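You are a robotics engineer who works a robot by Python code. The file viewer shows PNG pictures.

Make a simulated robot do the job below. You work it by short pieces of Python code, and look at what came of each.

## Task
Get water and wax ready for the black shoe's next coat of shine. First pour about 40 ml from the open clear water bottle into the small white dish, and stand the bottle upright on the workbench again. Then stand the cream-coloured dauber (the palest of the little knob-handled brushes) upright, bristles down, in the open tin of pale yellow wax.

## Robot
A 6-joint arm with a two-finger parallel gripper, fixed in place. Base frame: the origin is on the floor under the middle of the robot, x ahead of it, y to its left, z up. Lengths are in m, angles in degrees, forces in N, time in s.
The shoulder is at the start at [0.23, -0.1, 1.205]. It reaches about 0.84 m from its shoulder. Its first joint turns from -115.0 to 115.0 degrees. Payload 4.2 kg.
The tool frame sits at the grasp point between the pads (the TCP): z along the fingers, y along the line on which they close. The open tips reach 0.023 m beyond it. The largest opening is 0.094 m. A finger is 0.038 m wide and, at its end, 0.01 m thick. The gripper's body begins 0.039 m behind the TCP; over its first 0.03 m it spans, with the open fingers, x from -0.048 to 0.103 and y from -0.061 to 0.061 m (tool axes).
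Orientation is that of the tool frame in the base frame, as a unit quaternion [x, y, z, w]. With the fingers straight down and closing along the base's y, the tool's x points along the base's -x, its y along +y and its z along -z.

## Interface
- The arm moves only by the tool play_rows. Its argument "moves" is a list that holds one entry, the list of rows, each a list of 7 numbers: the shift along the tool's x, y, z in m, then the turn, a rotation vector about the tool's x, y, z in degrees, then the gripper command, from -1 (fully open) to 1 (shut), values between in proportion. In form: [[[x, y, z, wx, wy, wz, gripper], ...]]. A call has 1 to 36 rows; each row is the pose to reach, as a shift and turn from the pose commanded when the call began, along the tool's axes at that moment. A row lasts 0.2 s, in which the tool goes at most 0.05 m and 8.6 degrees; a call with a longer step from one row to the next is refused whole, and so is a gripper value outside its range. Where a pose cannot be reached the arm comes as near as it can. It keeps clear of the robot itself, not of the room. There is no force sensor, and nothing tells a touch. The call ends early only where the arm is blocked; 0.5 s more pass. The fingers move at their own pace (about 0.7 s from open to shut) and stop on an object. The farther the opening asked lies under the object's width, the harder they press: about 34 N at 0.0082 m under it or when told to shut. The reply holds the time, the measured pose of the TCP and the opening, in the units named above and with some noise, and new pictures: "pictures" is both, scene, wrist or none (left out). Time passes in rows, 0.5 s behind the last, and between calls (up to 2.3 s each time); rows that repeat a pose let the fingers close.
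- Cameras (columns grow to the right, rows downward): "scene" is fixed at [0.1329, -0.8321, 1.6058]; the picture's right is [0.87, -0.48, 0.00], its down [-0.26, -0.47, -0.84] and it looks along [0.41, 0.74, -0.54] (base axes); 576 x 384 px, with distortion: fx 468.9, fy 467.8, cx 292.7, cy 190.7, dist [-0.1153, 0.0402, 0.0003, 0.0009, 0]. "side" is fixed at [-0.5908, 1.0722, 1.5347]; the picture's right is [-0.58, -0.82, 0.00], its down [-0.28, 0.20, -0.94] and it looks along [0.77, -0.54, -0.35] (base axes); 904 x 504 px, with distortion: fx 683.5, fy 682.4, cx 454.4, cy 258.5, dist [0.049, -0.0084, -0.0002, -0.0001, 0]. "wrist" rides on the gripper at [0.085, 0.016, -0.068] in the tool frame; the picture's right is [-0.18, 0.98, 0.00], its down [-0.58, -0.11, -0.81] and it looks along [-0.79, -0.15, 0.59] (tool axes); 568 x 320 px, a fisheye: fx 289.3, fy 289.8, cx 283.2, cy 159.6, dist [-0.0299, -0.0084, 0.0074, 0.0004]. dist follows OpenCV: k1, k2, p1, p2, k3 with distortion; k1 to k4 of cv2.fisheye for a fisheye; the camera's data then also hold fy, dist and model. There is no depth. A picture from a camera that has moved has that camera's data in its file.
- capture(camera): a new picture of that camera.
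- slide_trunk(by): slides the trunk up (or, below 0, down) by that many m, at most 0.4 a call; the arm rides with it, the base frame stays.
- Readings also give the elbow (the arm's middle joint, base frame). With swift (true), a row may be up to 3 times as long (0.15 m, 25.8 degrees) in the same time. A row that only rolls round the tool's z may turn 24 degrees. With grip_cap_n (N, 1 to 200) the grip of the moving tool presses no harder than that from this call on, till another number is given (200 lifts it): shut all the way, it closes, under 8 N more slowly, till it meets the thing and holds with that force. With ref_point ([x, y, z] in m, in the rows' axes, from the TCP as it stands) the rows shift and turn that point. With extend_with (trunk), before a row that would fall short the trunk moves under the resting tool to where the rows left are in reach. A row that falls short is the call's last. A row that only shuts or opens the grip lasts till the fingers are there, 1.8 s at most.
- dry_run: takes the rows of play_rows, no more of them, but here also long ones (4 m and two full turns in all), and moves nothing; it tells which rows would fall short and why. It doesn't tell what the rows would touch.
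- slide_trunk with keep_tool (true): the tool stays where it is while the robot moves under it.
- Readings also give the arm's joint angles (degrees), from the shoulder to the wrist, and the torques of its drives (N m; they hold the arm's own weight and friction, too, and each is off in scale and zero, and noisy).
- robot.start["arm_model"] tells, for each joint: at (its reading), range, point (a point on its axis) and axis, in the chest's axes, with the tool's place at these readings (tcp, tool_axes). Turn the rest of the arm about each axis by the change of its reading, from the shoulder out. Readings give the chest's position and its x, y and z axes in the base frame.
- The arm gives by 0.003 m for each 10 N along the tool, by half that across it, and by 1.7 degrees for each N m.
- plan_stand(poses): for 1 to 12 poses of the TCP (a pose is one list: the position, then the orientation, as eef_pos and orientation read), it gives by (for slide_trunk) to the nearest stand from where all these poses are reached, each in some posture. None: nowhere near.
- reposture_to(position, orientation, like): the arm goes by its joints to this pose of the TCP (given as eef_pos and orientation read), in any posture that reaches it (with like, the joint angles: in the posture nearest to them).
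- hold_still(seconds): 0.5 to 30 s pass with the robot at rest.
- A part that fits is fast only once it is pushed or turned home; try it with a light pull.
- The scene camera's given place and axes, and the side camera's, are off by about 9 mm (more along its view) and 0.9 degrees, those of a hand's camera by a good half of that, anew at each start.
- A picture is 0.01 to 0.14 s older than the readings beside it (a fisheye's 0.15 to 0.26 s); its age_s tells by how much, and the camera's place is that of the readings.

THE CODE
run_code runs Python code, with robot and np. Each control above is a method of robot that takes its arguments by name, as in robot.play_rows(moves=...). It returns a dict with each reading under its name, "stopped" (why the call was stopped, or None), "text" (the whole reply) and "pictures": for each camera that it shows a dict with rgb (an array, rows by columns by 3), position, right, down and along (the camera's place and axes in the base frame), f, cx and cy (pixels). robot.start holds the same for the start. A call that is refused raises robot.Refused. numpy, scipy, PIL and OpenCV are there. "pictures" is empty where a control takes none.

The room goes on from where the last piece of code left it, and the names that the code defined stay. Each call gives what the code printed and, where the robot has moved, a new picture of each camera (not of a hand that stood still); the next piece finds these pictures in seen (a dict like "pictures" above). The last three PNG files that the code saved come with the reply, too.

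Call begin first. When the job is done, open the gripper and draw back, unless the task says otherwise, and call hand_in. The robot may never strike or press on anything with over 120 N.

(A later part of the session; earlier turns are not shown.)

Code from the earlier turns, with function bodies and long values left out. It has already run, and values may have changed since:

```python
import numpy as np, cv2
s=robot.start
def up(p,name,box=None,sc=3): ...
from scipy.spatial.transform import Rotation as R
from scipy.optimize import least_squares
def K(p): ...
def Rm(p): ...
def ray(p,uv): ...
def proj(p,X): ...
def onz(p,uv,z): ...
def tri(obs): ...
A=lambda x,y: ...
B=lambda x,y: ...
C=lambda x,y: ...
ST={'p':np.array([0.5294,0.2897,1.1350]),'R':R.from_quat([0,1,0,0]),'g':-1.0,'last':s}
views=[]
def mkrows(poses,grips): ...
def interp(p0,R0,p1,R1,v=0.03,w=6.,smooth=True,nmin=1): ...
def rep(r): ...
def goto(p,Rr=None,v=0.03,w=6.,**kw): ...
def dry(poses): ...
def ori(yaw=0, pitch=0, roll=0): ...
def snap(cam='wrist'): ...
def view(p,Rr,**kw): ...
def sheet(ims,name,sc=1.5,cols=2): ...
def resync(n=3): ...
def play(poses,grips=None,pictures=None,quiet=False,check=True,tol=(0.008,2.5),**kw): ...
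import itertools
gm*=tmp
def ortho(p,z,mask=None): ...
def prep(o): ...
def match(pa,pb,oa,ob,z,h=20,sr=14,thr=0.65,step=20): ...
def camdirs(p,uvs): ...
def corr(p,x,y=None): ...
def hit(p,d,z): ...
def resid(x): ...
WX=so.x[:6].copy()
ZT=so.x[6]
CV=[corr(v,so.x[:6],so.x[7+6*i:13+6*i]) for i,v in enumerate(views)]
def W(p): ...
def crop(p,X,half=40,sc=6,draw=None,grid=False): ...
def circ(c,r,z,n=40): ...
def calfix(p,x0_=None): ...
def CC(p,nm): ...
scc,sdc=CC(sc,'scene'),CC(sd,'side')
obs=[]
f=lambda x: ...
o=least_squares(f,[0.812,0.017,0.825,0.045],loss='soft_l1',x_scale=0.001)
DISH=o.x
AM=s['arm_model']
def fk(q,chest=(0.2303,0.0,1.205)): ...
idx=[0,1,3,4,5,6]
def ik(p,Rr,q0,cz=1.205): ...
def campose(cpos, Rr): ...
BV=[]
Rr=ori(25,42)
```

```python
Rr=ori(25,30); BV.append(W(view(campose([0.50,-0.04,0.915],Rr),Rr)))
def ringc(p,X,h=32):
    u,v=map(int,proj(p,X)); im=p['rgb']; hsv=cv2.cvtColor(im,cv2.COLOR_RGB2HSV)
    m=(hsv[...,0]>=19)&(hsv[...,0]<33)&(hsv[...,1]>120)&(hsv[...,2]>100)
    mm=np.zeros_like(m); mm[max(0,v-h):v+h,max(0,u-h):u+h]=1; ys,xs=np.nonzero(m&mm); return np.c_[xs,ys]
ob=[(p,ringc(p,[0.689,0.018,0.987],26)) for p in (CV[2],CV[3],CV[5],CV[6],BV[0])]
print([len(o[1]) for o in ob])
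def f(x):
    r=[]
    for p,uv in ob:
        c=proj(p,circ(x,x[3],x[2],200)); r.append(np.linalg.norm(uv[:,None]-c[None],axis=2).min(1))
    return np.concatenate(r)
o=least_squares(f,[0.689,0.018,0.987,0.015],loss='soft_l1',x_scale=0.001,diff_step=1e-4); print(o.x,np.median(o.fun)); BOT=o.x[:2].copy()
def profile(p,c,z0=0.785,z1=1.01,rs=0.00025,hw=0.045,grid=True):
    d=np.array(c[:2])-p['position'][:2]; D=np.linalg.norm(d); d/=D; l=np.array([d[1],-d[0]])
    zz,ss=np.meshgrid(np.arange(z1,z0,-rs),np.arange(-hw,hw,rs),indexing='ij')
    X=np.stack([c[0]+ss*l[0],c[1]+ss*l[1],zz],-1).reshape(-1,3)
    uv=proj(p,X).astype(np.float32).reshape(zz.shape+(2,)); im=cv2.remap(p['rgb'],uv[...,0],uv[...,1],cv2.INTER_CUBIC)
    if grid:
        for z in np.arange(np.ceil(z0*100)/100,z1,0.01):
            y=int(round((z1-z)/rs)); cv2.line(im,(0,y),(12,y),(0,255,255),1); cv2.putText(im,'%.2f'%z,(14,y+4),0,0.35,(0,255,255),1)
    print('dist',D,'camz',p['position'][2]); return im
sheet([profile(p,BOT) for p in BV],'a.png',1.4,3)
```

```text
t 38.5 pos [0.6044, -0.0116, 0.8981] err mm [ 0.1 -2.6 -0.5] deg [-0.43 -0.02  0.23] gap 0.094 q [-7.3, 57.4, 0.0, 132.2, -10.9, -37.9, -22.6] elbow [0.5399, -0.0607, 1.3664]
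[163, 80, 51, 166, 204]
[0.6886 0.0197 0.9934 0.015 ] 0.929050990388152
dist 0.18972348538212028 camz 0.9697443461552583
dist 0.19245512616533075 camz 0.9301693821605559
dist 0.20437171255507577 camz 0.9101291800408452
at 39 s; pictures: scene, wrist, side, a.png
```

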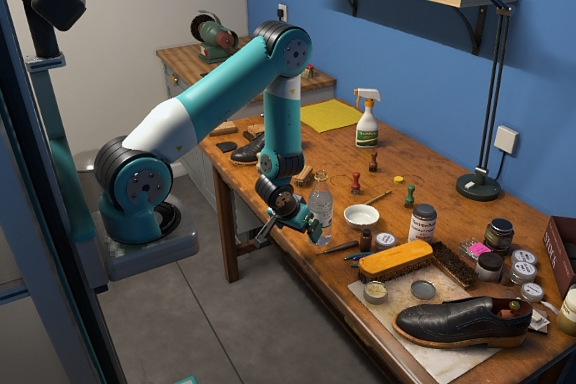

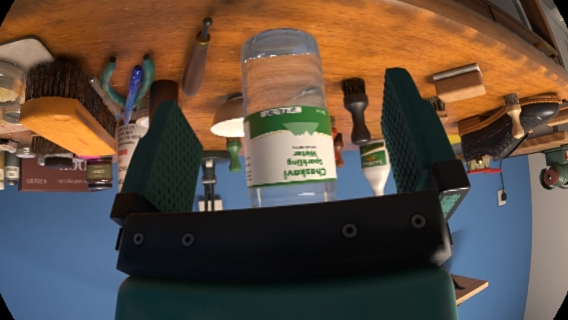

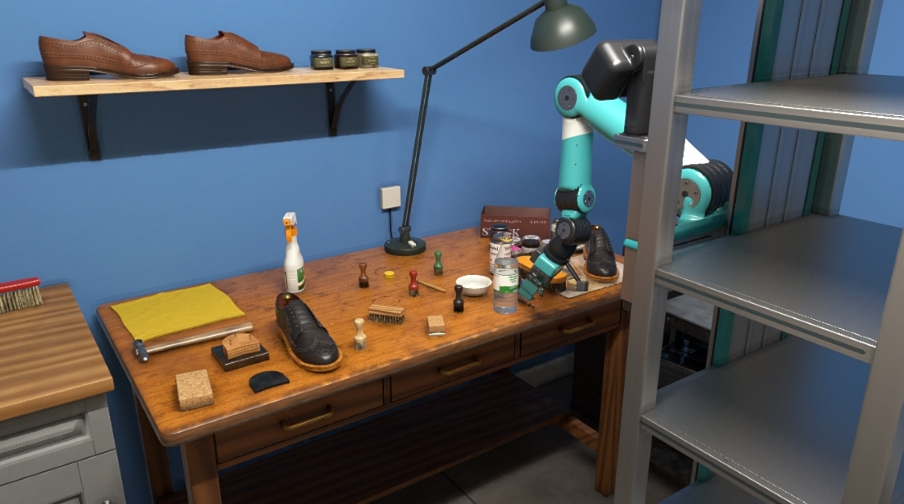

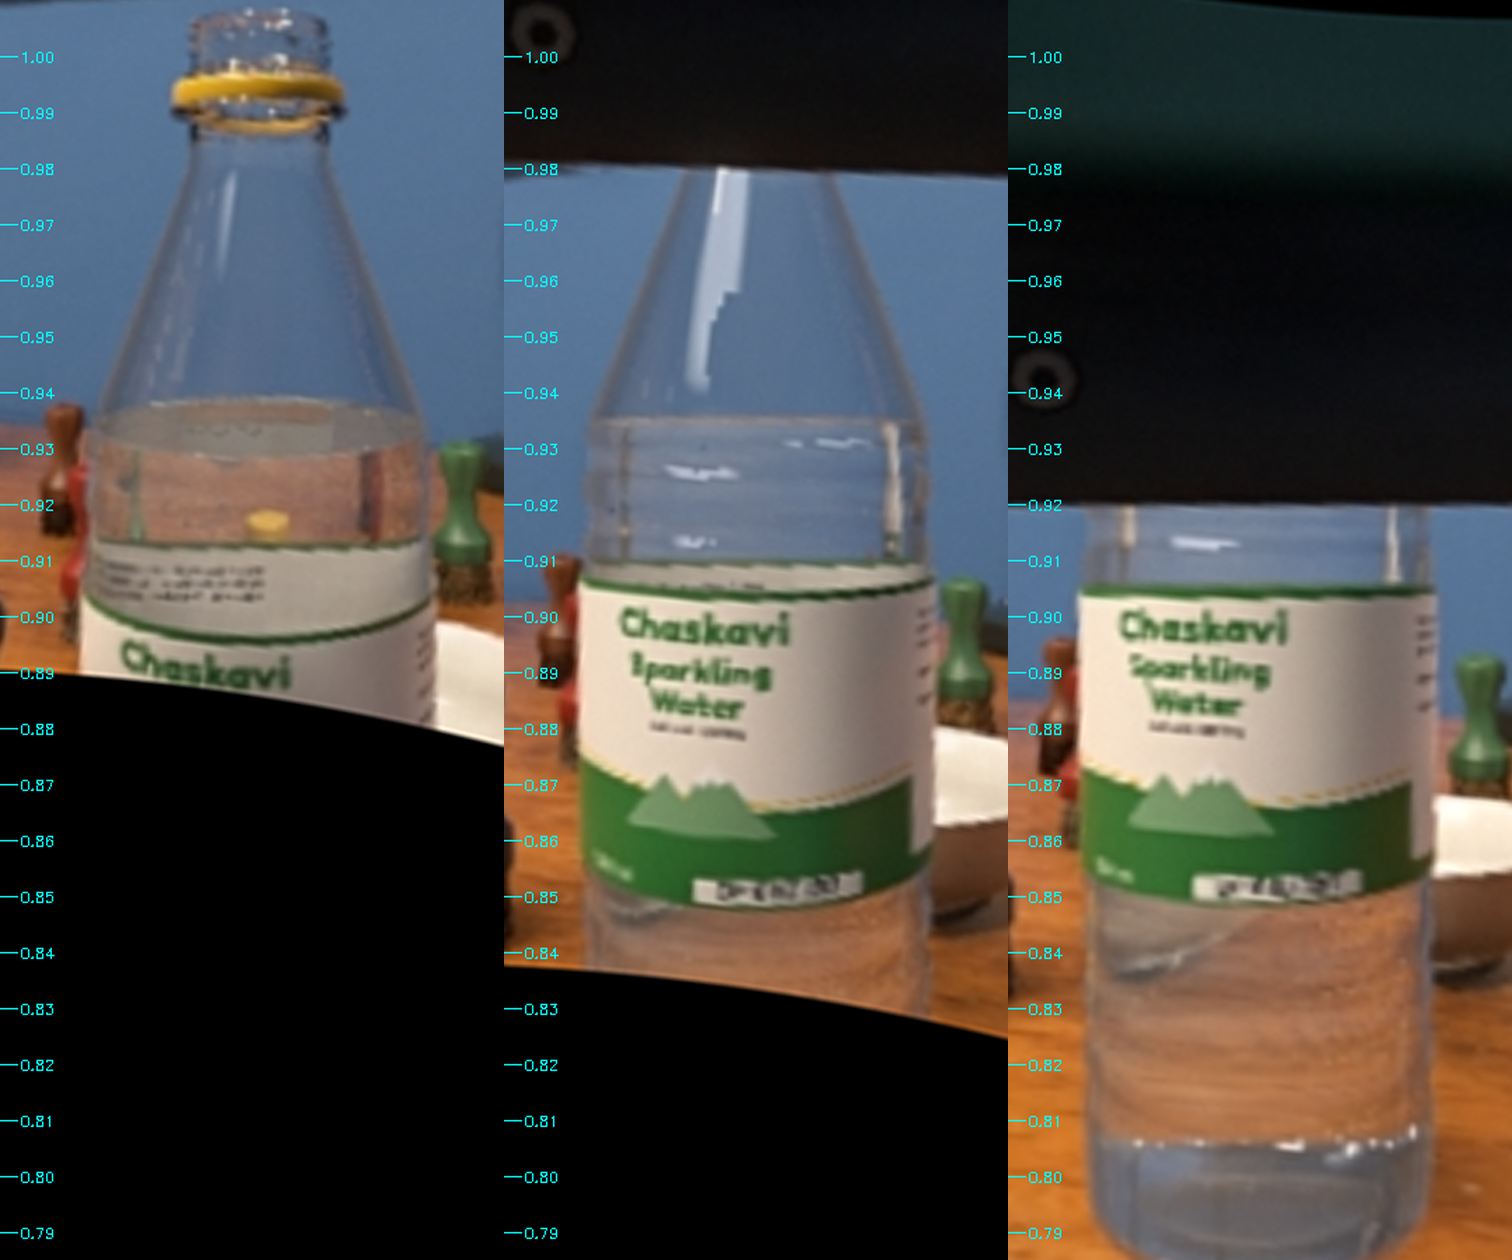

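```python
HB=1.0055-ZT
def rin(h,rb=0.0305,rn=0.011): return np.interp(h,[0,0.002,0.008,0.929-ZT,0.936-ZT,0.984-ZT,HB],[0,0.025,rb,rb,rb-0.001,rn+0.0005,rn])
hs=np.arange(0.00025,HB,0.0005)
def Vup(level,**k): return (np.pi*rin(hs,**k)**2*np.clip((level-hs)/0.0005+.5,0,1)).sum()*0.0005*1e6
def Vkeep(th,head=0,**k):
    r=rin(hs,**k); t=np.radians(th); rn=r[-1]
    u=-rn+((HB-hs)*np.cos(t)+head)/np.sin(t); c=np.clip(u/np.maximum(r,1e-6),-1,1)
    return (r*r*(np.pi-np.arccos(c)+c*np.sqrt(1-c*c))).sum()*0.0005*1e6
V0=Vup(0.9345-ZT); print(V0,Vup(HB))
for th in range(62,84,1): print(th,round(V0-Vkeep(th),1),round(V0-Vkeep(th,0.002),1))
def btool(th,phi,psi,pg=90): return R.from_euler('z',phi,degrees=True)*R.from_euler('y',th,degrees=True)*R.from_euler('z',psi,degrees=True)*ori(0,pg,180)
HG=0.082
def pourpose(th,phi,psi,lipxy,clear=0.015):
    t=np.radians(th); d=np.array([np.cos(np.radians(phi)),np.sin(np.radians(phi)),0]); ax=d*np.sin(t)+np.array([0,0,np.cos(t)])
    lo=d*np.cos(t)-np.array([0,0,np.sin(t)])
    zl=ZT+clear+HB*np.cos(t)+(0.0315-0.012)*np.sin(t)
    lip=np.r_[lipxy,zl]; return lip-0.012*lo-ax*(HB-HG),btool(th,phi,psi)
for cz in (0.85,0.75):
  for phi,psi in [(0,0),(0,-15),(0,15),(0,30),(15,-15),(15,-25),(15,0),(-5,35),(25,-25)]:
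    q=[-20,20,0,130,0,-50,160 if phi+psi<20 else -160]; out=[]
    for pp,rr in [(np.r_[BOT-0.08*np.array([np.cos(np.radians(phi+psi)),np.sin(np.radians(phi+psi))]),ZT+HG],btool(0,phi,psi)),(np.r_[BOT,ZT+HG],btool(0,phi,psi))]+[pourpose(t,phi,psi,[0.825,0.019]) for t in (45,65,80)]:
        q,e=ik(pp,rr,q,cz); out.append(np.round(q[idx]).astype(int).tolist())
    print(cz,phi,psi,out)
```

```text
406.1329440391602 486.18737479806316
62 -66.1 -70.2
63 -64.1 -68.6
64 -61.8 -66.8
65 -59.3 -64.7
66 -56.4 -62.3
67 -53.2 -59.5
68 -49.5 -56.4
69 -45.5 -52.9
70 -40.9 -48.9
71 -35.8 -44.5
72 -30.0 -39.4
73 -23.5 -33.6
74 -16.0 -27.0
75 -7.4 -19.4
76 2.4 -10.7
77 14.0 -0.4
78 27.5 11.6
79 43.6 26.0
80 61.8 42.9
81 81.6 61.8
82 102.6 82.1
83 124.3 103.3
0.85 0 0 [[-49, 42, 158, 106, -38, 295], [-37, 35, 138, 81, -52, 259], [-21, 15, 114, 15, 8, 193], [-18, 17, 107, 9, 32, 192], [-16, 22, 100, 4, 48, 193]]
0.85 0 -15 [[-26, 36, 144, -89, -131, 91], [-17, 42, 131, -101, -123, 77], [-19, 41, 90, -152, -188, 10], [-18, 44, 77, -152, -217, 0], [-15, 49, 62, -146, -239, -14]]
0.85 0 15 [[-16, 16, 155, 4, -81, 184], [-11, 23, 140, -12, -72, 169], [-9, 14, 116, -8, 3, 187], [-8, 16, 109, -13, 27, 193], [-6, 22, 102, -19, 43, 200]]
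0.85 0 30 [[20, 41, 157, -104, -37, -293], [8, 35, 138, -82, -51, -259], [1, 17, 115, -31, 2, -180], [2, 19, 109, -34, 23, -167], [2, 25, 102, -39, 37, -156]]
0.85 15 -15 [[-49, 42, 158, 106, -38, 295], [-37, 35, 138, 81, -52, 259], [-20, 15, 115, 18, 6, 182], [-20, 17, 108, 19, 29, 174], [-20, 23, 100, 23, 46, 168]]
0.85 15 -25 [[-55, 37, 149, 93, -24, 277], [-41, 37, 134, 83, -38, 258], [-26, 18, 113, 33, 7, 185], [-26, 20, 107, 34, 28, 174], [-26, 26, 99, 38, 43, 164]]
0.85 15 0 [[-16, 16, 155, 4, -81, 184], [-11, 23, 140, -12, -72, 169], [-8, 14, 116, -5, 6, 176], [-9, 16, 108, -3, 31, 176], [-10, 22, 100, -1, 48, 176]]
0.85 -5 35 [[20, 41, 157, -104, -37, -293], [8, 35, 138, -82, -51, -259], [1, 18, 116, -32, -1, -177], [1, 20, 111, -36, 18, -163], [3, 25, 104, -42, 31, -152]]
0.85 25 -25 [[-49, 42, 158, 106, -38, 295], [-37, 35, 138, 81, -52, 259], [-19, 15, 116, 20, 1, 175], [-20, 18, 110, 25, 23, 165], [-21, 23, 103, 31, 38, 155]]
0.75 0 0 [[-48, 6, 147, 69, -37, 237], [-34, 12, 133, 49, -43, 218], [-21, 8, 103, 16, 25, 188], [-19, 12, 95, 12, 49, 188], [-17, 18, 87, 7, 65, 190]]
0.75 0 -15 [[-57, 15, 138, 82, -16, 242], [-42, 19, 127, 70, -26, 231], [-31, 14, 97, 40, 28, 184], [-29, 17, 89, 42, 51, 174], [-28, 24, 79, 51, 67, 161]]
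0.75 0 15 [[-13, -6, 149, -3, -53, 177], [-14, 6, 135, -2, -51, 179], [-9, 7, 105, -9, 21, 190], [-7, 11, 97, -17, 44, 198], [-5, 17, 89, -28, 59, 210]]
0.75 0 30 [[20, 7, 147, -70, -36, -237], [5, 12, 133, -51, -42, -219], [2, 10, 104, -33, 18, -170], [3, 14, 97, -41, 38, -155], [4, 21, 89, -52, 50, -140]]
0.75 15 -15 [[-48, 6, 147, 69, -37, 237], [-34, 12, 133, 49, -43, 218], [-20, 8, 104, 20, 22, 176], [-20, 12, 96, 25, 46, 167], [-21, 19, 87, 35, 61, 155]]
0.75 15 -25 [[-55, 13, 142, 79, -22, 242], [-40, 17, 129, 65, -32, 229], [-27, 11, 102, 36, 22, 175], [-27, 15, 94, 42, 43, 161], [-27, 22, 85, 54, 56, 145]]
0.75 15 0 [[-13, -6, 149, -3, -53, 177], [-14, 6, 135, -2, -51, 179], [-8, 7, 104, -5, 24, 177], [-9, 11, 96, -4, 48, 177], [-10, 17, 88, -2, 65, 177]]
0.75 -5 35 [[20, 7, 147, -70, -36, -237], [5, 12, 133, -51, -42, -219], [1, 10, 105, -33, 15, -167], [2, 14, 99, -41, 33, -152], [4, 20, 92, -52, 44, -137]]
0.75 25 -25 [[-48, 6, 147, 69, -37, 237], [-34, 12, 133, 49, -43, 218], [-19, 8, 105, 22, 18, 168], [-21, 12, 98, 30, 39, 155], [-23, 19, 90, 43, 52, 142]]
at 39 s; pictures: none, as the robot has not moved
```

```python
PHI,PSI=-5,13
def dirv(a): return np.array([np.cos(np.radians(a)),np.sin(np.radians(a)),0])
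for cz in (0.76,0.72,0.68):
    q=[-20,20,0,130,0,-50,-160]; out=[]
    G=np.r_[BOT,ZT+HG]
    for pp,rr in [(G-0.075*dirv(PHI+PSI),btool(0,PHI,PSI)),(G,btool(0,PHI,PSI)),(G+[0,0,0.03],btool(0,PHI,PSI))]+[pourpose(t,PHI,PSI,[0.825,0.019]) for t in (30,45,65,80)]:
        q,e=ik(pp,rr,q,cz); out.append(np.round(q[idx]).astype(int).tolist())
    print(cz,out)
CZ=0.72
PRE=G-0.075*dirv(PHI+PSI); RG=btool(0,PHI,PSI)
qpre,_=ik(PRE,RG,[-20,0,0,140,20,-40,-160],CZ); print(qpre)
p1,R1=np.array([0.585,-0.02,1.08]),ori(15,20)
q1,_=ik(p1,R1,ST['last']['joint angles']); print(q1)
def jpath(qa,qb,cz,n):
    out=[]
    for i in range(1,n+1):
        t=i/n; t=3*t*t-2*t**3; p,r,_=fk(qa+(qb-qa)*t,(0.2303,0,cz)); out.append((p,r))
    return out
JP=jpath(q1,qpre,1.205,36)
print(np.array([p for p,r in JP])[::4]); print(dry([(p1,R1)]+JP[1:]))
```

```text
0.76 [[-37, 3, 149, 50, -51, -138], [-26, 9, 135, 29, -51, -157], [-24, 5, 133, 24, -45, -163], [-16, 9, 110, 5, 0, -170], [-15, 8, 106, 2, 20, -166], [-12, 11, 98, -7, 43, -159], [-9, 17, 91, -19, 58, -150]]
0.72 [[-33, -6, 145, 36, -42, -154], [-24, 4, 132, 23, -43, -164], [-23, 0, 129, 20, -38, -168], [-16, 7, 105, 6, 7, -170], [-15, 6, 100, 2, 27, -167], [-12, 10, 92, -8, 50, -158], [-8, 17, 84, -25, 64, -144]]
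0.68 [[-31, -12, 140, 29, -34, -163], [-23, -1, 128, 19, -36, -169], [-23, -3, 124, 17, -30, -171], [-16, 6, 99, 6, 14, -171], [-15, 6, 94, 2, 34, -167], [-12, 10, 85, -10, 57, -156], [-6, 18, 75, -36, 71, -134]]
[ -33.3636   -6.4549    0.      144.8051   35.5033  -42.4653 -154.2866]
[-12.0064  20.1116   0.     138.1761  -1.0184   1.7417  -2.7852]
[[ 0.5853 -0.02    1.0804]
 [ 0.592  -0.0197  1.0903]
 [ 0.6048 -0.0186  1.1126]
 [ 0.6192 -0.0159  1.1471]
 [ 0.6304 -0.0112  1.1915]
 [ 0.6347 -0.0051  1.2411]
 [ 0.6317  0.001   1.2892]
 [ 0.6239  0.0058  1.3287]
 [ 0.6165  0.0086  1.3537]]
every row is in reach
at 39 s; pictures: scene, wrist, side
```

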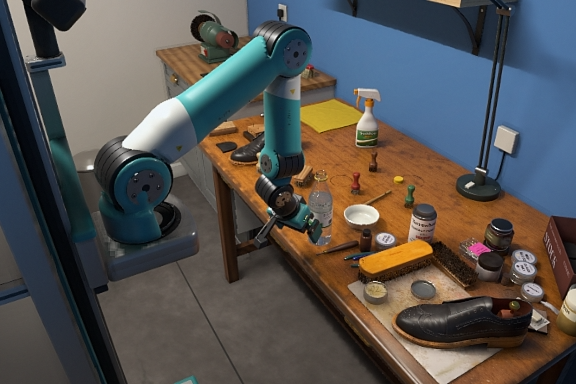

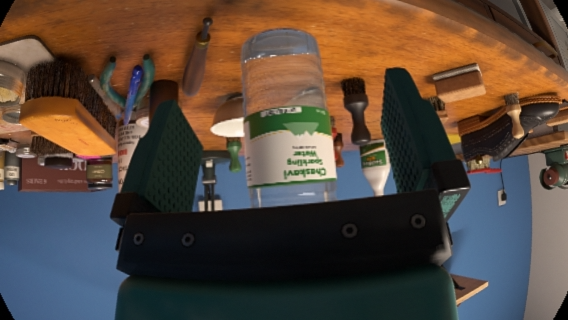

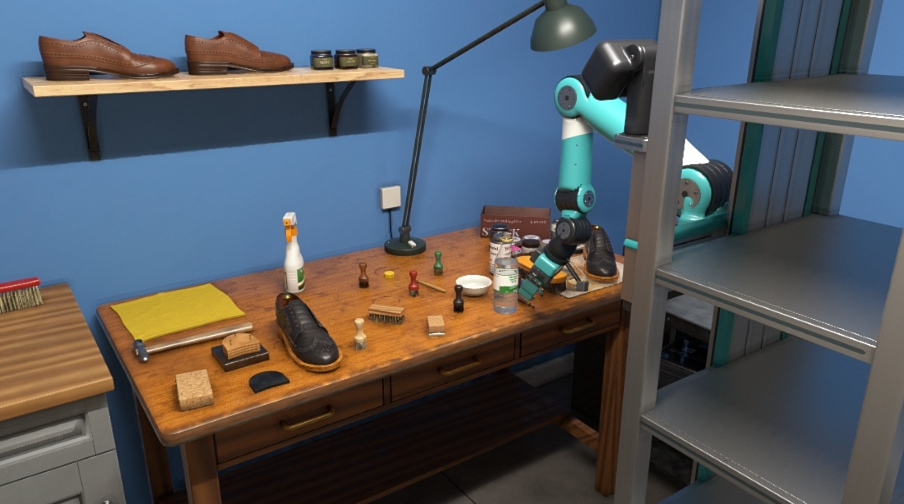

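```python
goto(p1,R1)
play(JP)
```

```text
t 41.4 pos [0.5871, -0.0206, 1.08] err mm [ 2.1 -0.6  0. ] deg [-0.28 -0.03  0.47] gap 0.094 q [-11.9, 20.2, 0.0, 137.7, -1.1, 2.2, -3.4] elbow [0.3833, -0.0693, 1.5196]
t 48.7 pos [0.615, 0.0108, 1.3606] err mm [0.6 1.6 0.8] deg [-0.09  0.08  0.19] gap 0.094 q [-32.6, -6.6, 0.0, 144.4, 33.8, -42.4, -155.9] elbow [0.2264, -0.1023, 1.5571]
at 49 s; pictures: scene, wrist, side
```

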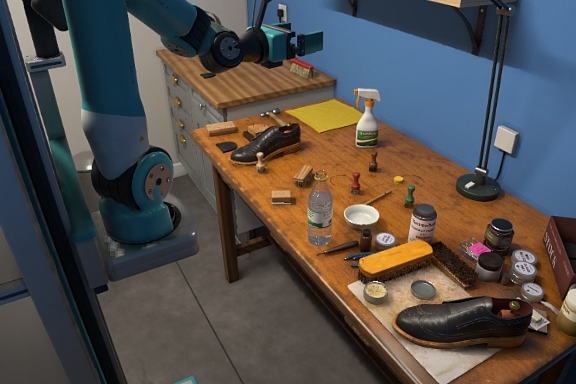

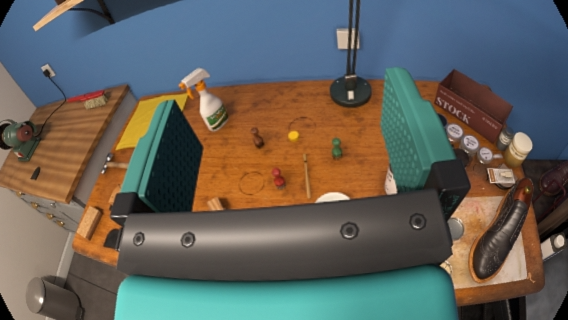

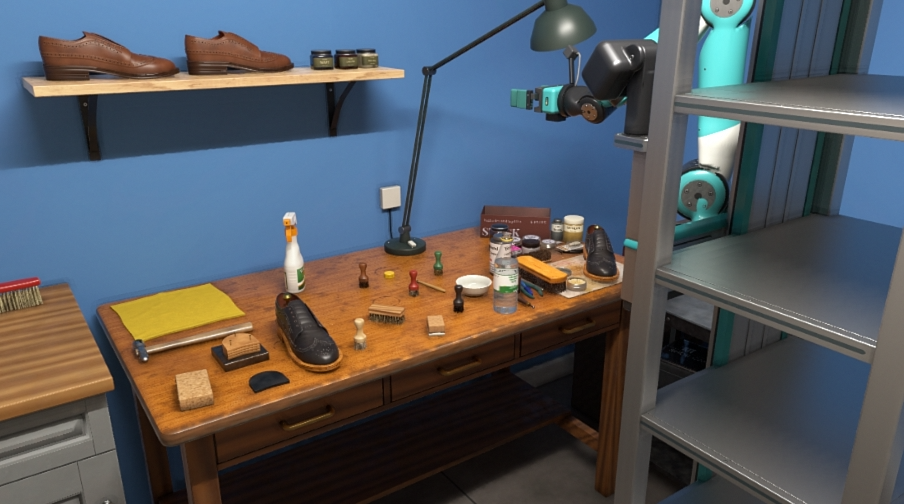

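```python
def trunk(by,keep=False):
    z0=ST['last']['chest position'][2]
    r=robot.slide_trunk(by=by,keep_tool=True) if keep else robot.slide_trunk(by=by)
    if not keep: ST['p']=ST['p']+[0,0,by]
    ST['last']=r; rep(r); print(r['stopped'],r['chest position'],r['trunk travel left (down, up)'])
trunk(-0.30)
```

```text
t 52.9 pos [0.6144, 0.0105, 1.0611] err mm [0.  1.3 1.3] deg [-0.17  0.07  0.27] gap 0.094 q [-32.8, -6.3, 0.0, 144.4, 34.2, -42.6, -155.4] elbow [0.2285, -0.0983, 1.2591]
None [0.2306, -0.0, 0.9084] [-0.5, 0.49]
at 53 s; pictures: scene, wrist, side
```

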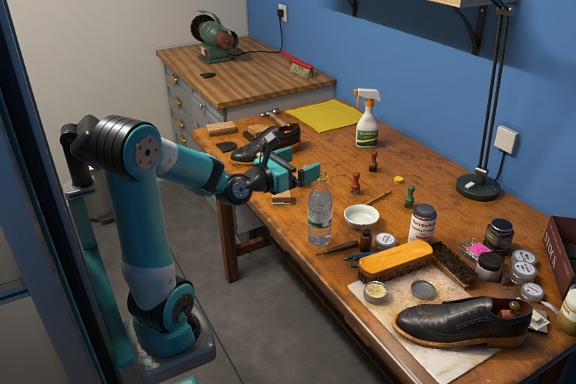

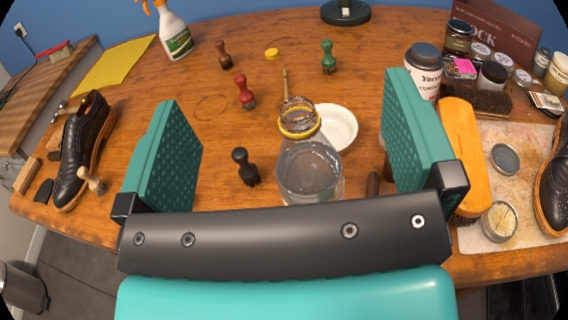

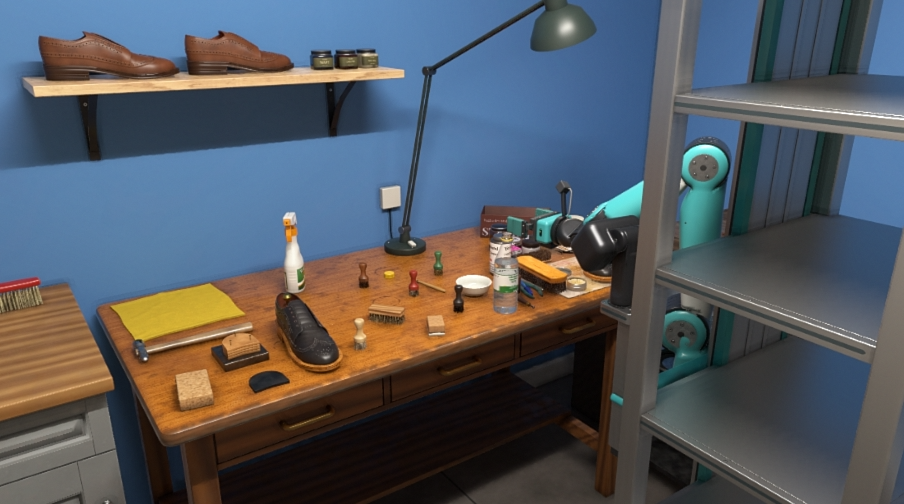

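```python
v=W(snap()); 
trunk(-0.185)
goto(PRE,RG)
v2=W(snap())
def overlay(p,curves,sc=3):
    im=cv2.resize(p['rgb'],None,fx=sc,fy=sc,interpolation=cv2.INTER_CUBIC)
    for c in curves:
        for q in np.atleast_2d(proj(p,c)):
            if abs(q[0])<3000 and abs(q[1])<3000: cv2.circle(im,(int(round((q[0]+.5)*sc-.5)),int(round((q[1]+.5)*sc-.5))),1,(255,0,255),-1)
    return im
cur=[circ(BOT,0.0295,0.9345,60),circ(BOT,0.0315,0.907,60),circ(BOT,0.0123,1.0055,30),circ(DISH,DISH[3],DISH[2],60)]
sheet([overlay(v,cur),overlay(v2,cur)],'a.png',1,1)
```

```text
t 55.7 pos [0.6156, 0.0117, 0.8764] err mm [1.2 2.5 1.6] deg [-0.09  0.08  0.35] gap 0.094 q [-32.9, -6.5, 0.0, 144.4, 34.3, -42.5, -155.4] elbow [0.2256, -0.0997, 1.0707]
None [0.2307, -0.0003, 0.7212] [-0.315, 0.675]
t 55.9 pos [0.6156, 0.0117, 0.8761] err mm [1.2 2.5 1.3] deg [-0.25  0.06  0.19] gap 0.094 q [-32.9, -6.4, 0.0, 144.5, 34.3, -42.5, -155.3] elbow [0.2296, -0.1002, 1.0727]
at 56 s; pictures: scene, wrist, side, a.png
```

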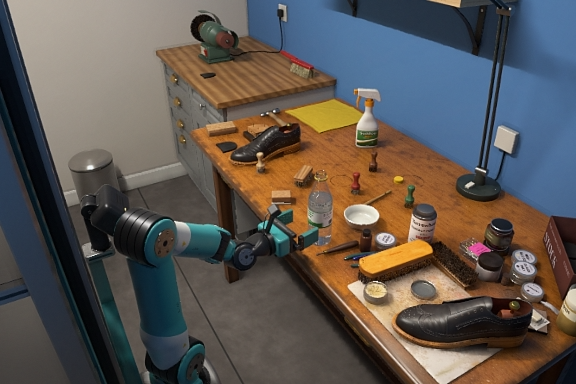

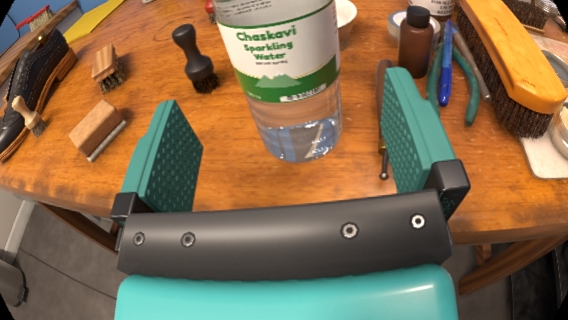

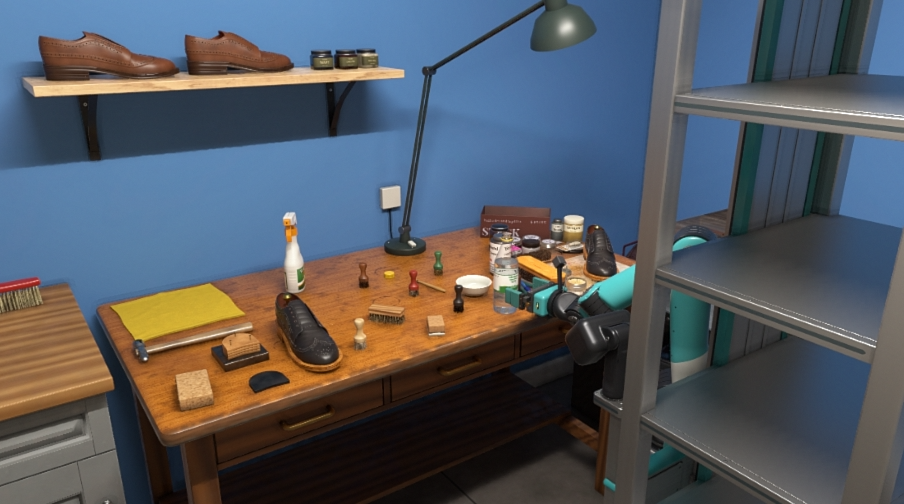

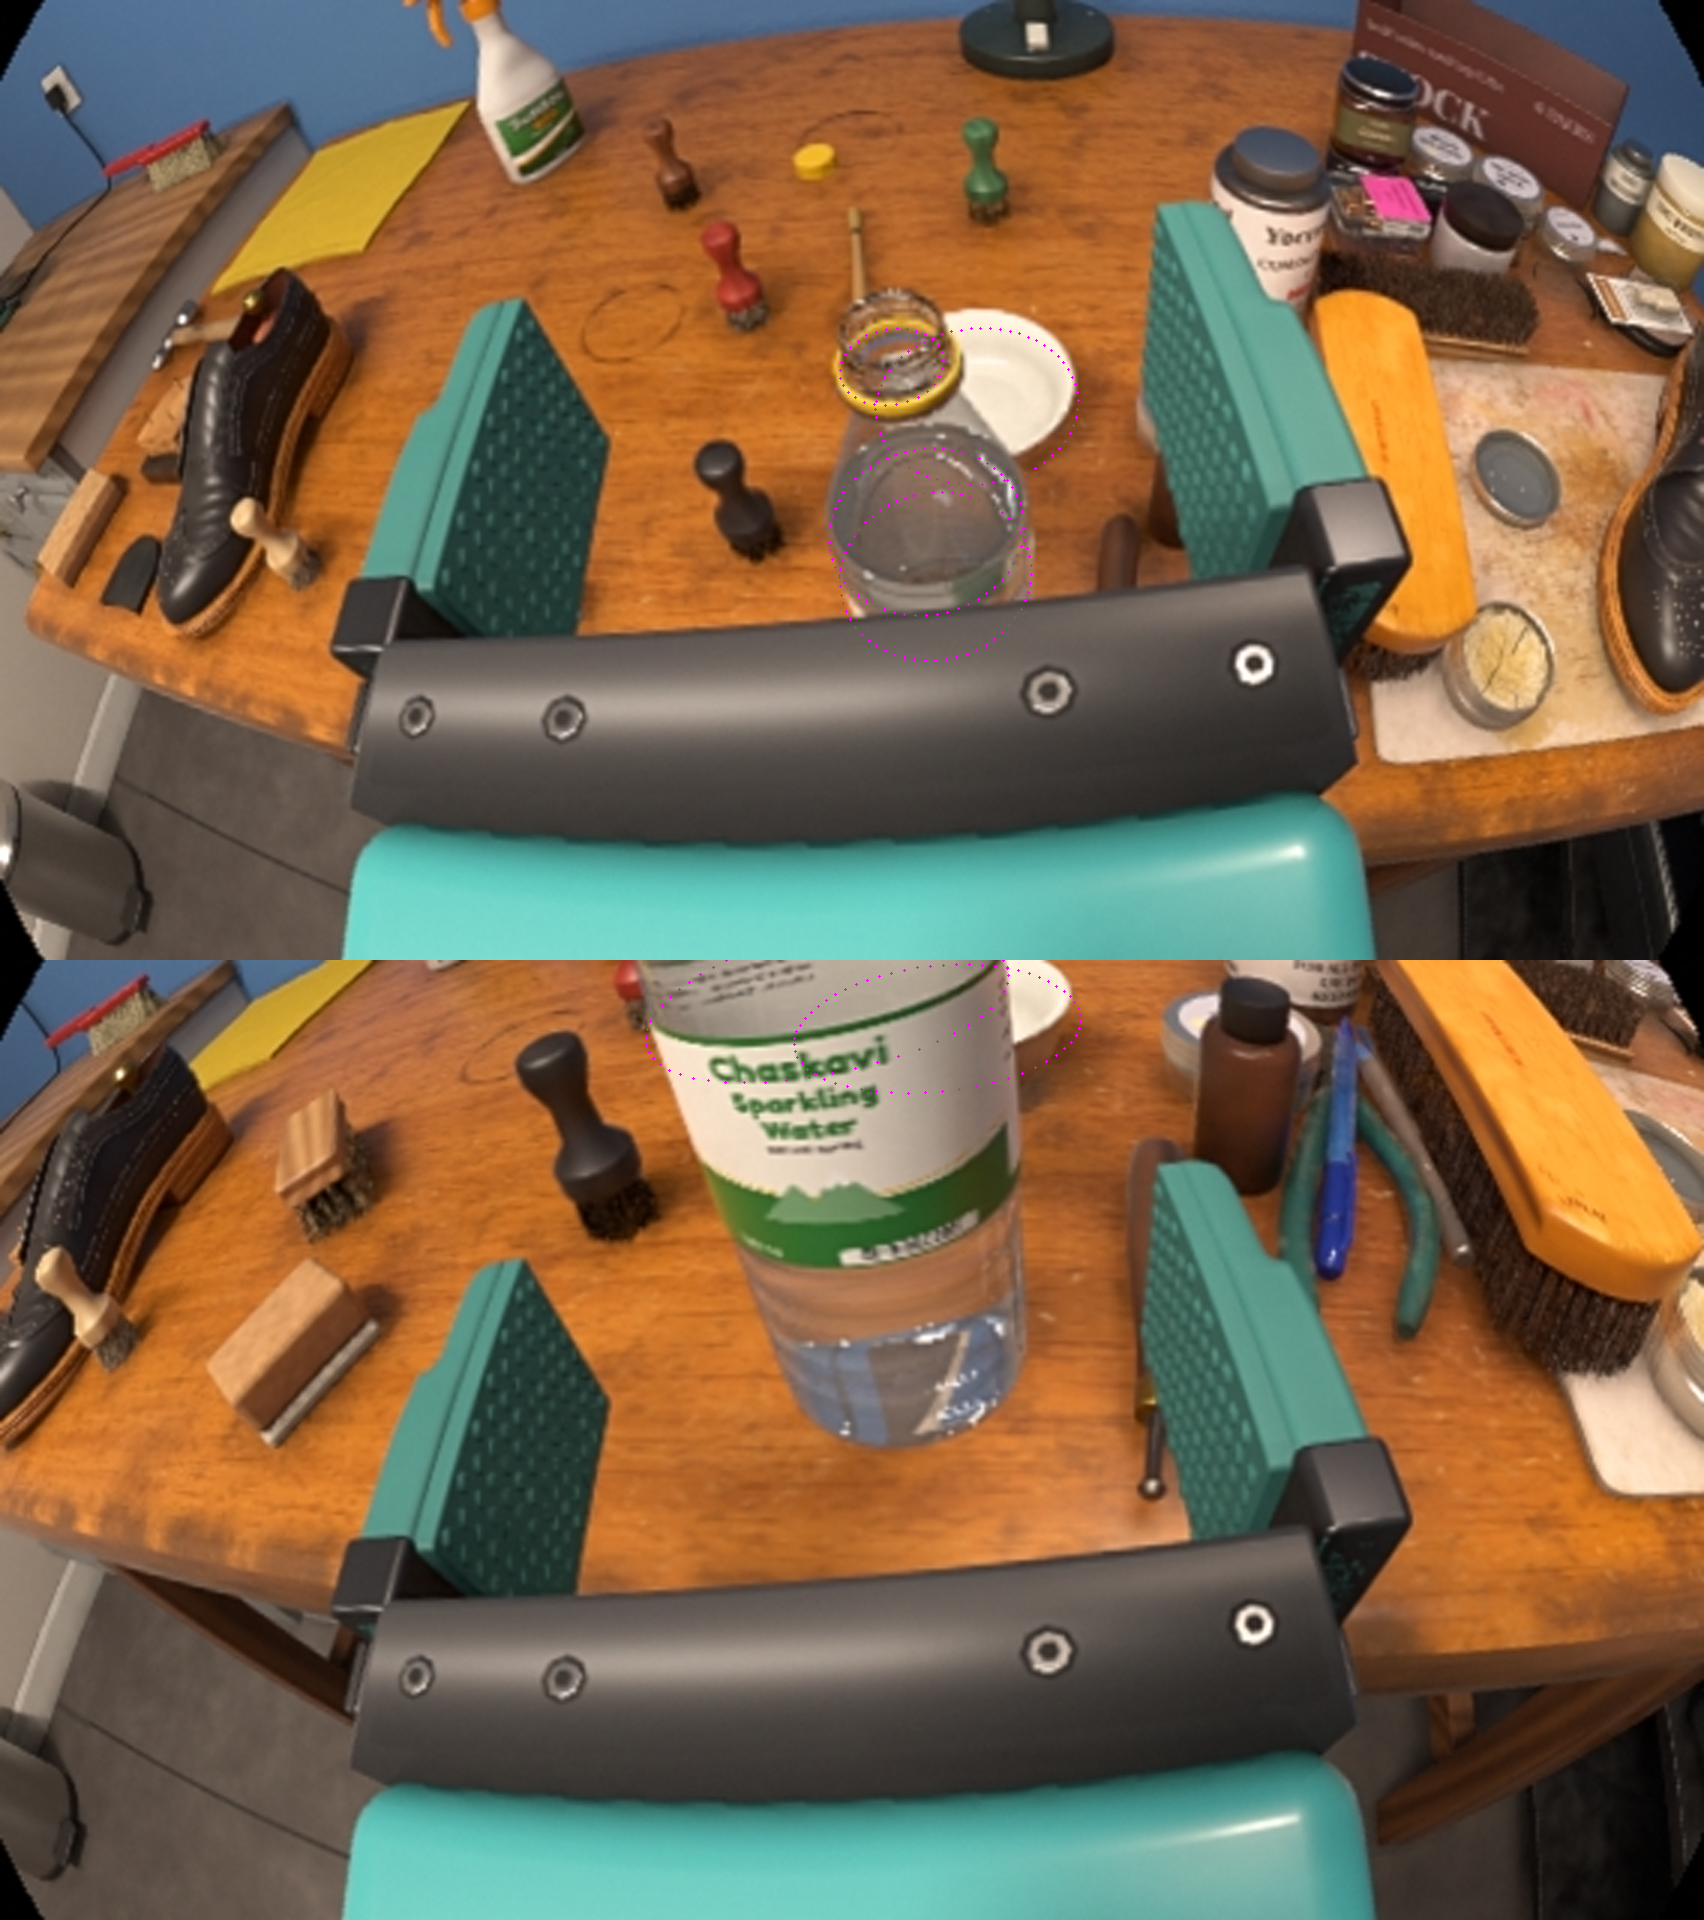

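```python
def uncorr(p,x):
    q=dict(p); R1=Rm(p); R0=R1@R.from_rotvec(x[3:6]).as_matrix().T; q['position']=p['position']-R0@x[:3]; q['right'],q['down'],q['along']=R0.T; return q
views+= [uncorr(v,WX),uncorr(v2,WX)]
print(len(views))
for p in views[-2:]:
    Rt=R.from_quat(p['r']['orientation']); print(Rt.inv().apply(p['position']-np.array(p['r']['eef_pos'])), Rt.inv().apply(p['along']))
CVn=[W(p) for p in views]
O=[ortho(p,ZT,gm) for p in CVn]; PR=[prep(o) for o in O]
M=[]
for a,b in itertools.combinations(range(len(views)),2):
    m=match(CVn[a],CVn[b],PR[a],PR[b],ZT,sr=20)
    if len(m)>2: M.append((a,b,m))
print([(a,b,len(m)) for a,b,m in M if b>9])
MD=[(a,b,camdirs(views[a],[x[0] for x in m]),camdirs(views[b],[x[1] for x in m])) for a,b,m in M]
for a,b,da,db in MD:
    if b>9 and len(da)>15: print(a,b,np.median(hit(CVn[a],da,ZT)-hit(CVn[b],db,ZT),0)*1e3)
nv=len(views); xx=np.zeros(7+6*nv); xx[:6]=WX; xx[6]=ZT
so2=least_squares(resid,xx,loss='soft_l1',x_scale=0.001)
print(np.median(np.abs(so2.fun)),so2.x[:7],np.degrees(so2.x[3:6])); print(so2.x[7:].reshape(-1,6))
print(np.sqrt(np.diag(np.linalg.inv(so2.jac.T@so2.jac)))[:7])
```

```text
15
[ 0.0845  0.0177 -0.0668] [-0.792  -0.15    0.5918]
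[ 0.0845  0.0174 -0.0681] [-0.7921 -0.151   0.5915]
[(0, 11, 5), (0, 12, 17), (0, 13, 29), (0, 14, 26), (1, 11, 5), (1, 12, 15), (1, 13, 46), (1, 14, 21), (2, 12, 4), (2, 13, 37), (2, 14, 15), (3, 11, 3), (3, 12, 14), (3, 14, 8), (5, 13, 11), (6, 13, 29), (6, 14, 21), (7, 12, 3), (7, 13, 17), (8, 11, 4), (8, 12, 13), (8, 13, 18), (8, 14, 5), (9, 12, 8), (9, 14, 24), (11, 14, 4)]
0 12 [-5.7471 -3.088 ]
0 13 [-14.6476  -6.6582]
0 14 [-14.2769 -15.8144]
1 13 [-11.3906  -6.4336]
1 14 [-12.4501 -14.7651]
2 13 [-16.7599  -4.4386]
6 13 [-13.8615  -4.7991]
6 14 [-13.1673 -16.7052]
7 13 [-14.2363  -5.3475]
8 13 [-15.8783  -2.7743]
9 14 [-13.2467 -15.8575]
0.18894053876994388 [ 0.0001  0.0002 -0.0111 -0.005   0.004  -0.      0.7998] [-0.2846  0.2308 -0.0006]
[[ 0.0011 -0.0004  0.0003  0.0016 -0.0003  0.0005]
 [ 0.0002 -0.0001 -0.0008  0.0004  0.0014  0.0017]
 [ 0.0013 -0.0007 -0.0003 -0.0015 -0.0015  0.0024]
 [ 0.0016  0.0009 -0.0004 -0.0003 -0.0005 -0.0011]
 [-0.0001 -0.     -0.0001 -0.0003  0.0009  0.0005]
 [-0.0001 -0.0001  0.0002  0.      0.0015 -0.005 ]
 [-0.0008 -0.      0.0003 -0.0001  0.0013 -0.0002]
 [-0.0003  0.0002  0.      0.      0.0014 -0.0002]
 [ 0.0002  0.0001 -0.0001 -0.0026 -0.0007 -0.0007]
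 [ 0.0001  0.0003 -0.     -0.      0.0014  0.0007]
 [ 0.      0.     -0.     -0.      0.      0.    ]
 [-0.0001  0.     -0.0002 -0.0005  0.0003  0.0005]
 [ 0.0001 -0.0001  0.0004  0.0013 -0.0002 -0.0011]
 [-0.0003  0.0002  0.0003  0.0004  0.0004  0.0002]
 [-0.0003 -0.0001  0.     -0.0002  0.001   0.0012]]
[0.0002 0.0003 0.0006 0.0005 0.0005 0.0007 0.0004]
at 56 s; pictures: none, as the robot has not moved
```

```python
WXold=WX.copy(); WX=so2.x[:6].copy(); ZT=so2.x[6]
CV=[corr(p,so2.x[:6],so2.x[7+6*i:13+6*i]) for i,p in enumerate(views)]
remap={id(obs[k][0]):i for k,i in enumerate((5,6,7,8))}
obs2=[(CV[i],obs[k][1]) for k,i in enumerate((5,6,7,8))]
f=lambda x:np.concatenate([(np.linalg.norm(hit(p,d,x[2])-x[:2],axis=1)-x[3])*1e3 for p,d in obs2])
o=least_squares(f,DISH,loss='soft_l1',x_scale=0.001); print('dish',o.x,np.median(np.abs(o.fun))); DISH=o.x
ob=[(CV[i],ringc(CV[i],[0.683,0.019,0.998],26)) for i in (2,3,5,6,10,13)]
def f(x):
    r=[]
    for p,uv in ob:
        c=proj(p,circ(x,x[3],x[2],200)); r.append(np.linalg.norm(uv[:,None]-c[None],axis=2).min(1))
    return np.concatenate(r)
o=least_squares(f,[0.689,0.018,0.997,0.015],loss='soft_l1',x_scale=0.001,diff_step=1e-4); print(o.x,np.median(o.fun)); BOT=o.x[:2].copy()
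p=CV[14]; Rt=R.from_quat(p['r']['orientation']); pt=np.array(p['r']['eef_pos'])
tips=[pt+Rt.apply([[x,y,0.023] for x in np.linspace(-0.019,0.019,20)]+[[0.019,y,z] for z in np.linspace(-0.03,0.023,20)]) for y in (-0.047,0.047,-0.057,0.057)]
cur=[circ(BOT,0.0315,0.912,60),circ(BOT,0.031,ZT+0.005,60),circ(DISH,DISH[3],DISH[2],60)]
sheet([overlay(CV[14],tips+cur),overlay(W(views[14]) if 0 else corr(views[14],WXold),tips)],'a.png',1,1)
sheet([profile(CV[i],BOT,0.79,1.02) for i in (10,11,12)],'b.png',1.4,3)
```

```text
dish [0.8288 0.0196 0.8354 0.0503] 0.2690978065892635
[0.6892 0.0196 0.9992 0.0148] 0.9816666297142338
dist 0.19687921403262493 camz 0.9741848433998903
dist 0.19947591646214155 camz 0.934783274821298
dist 0.2101672914741697 camz 0.9164960825612615
at 56 s; pictures: a.png, b.png
```

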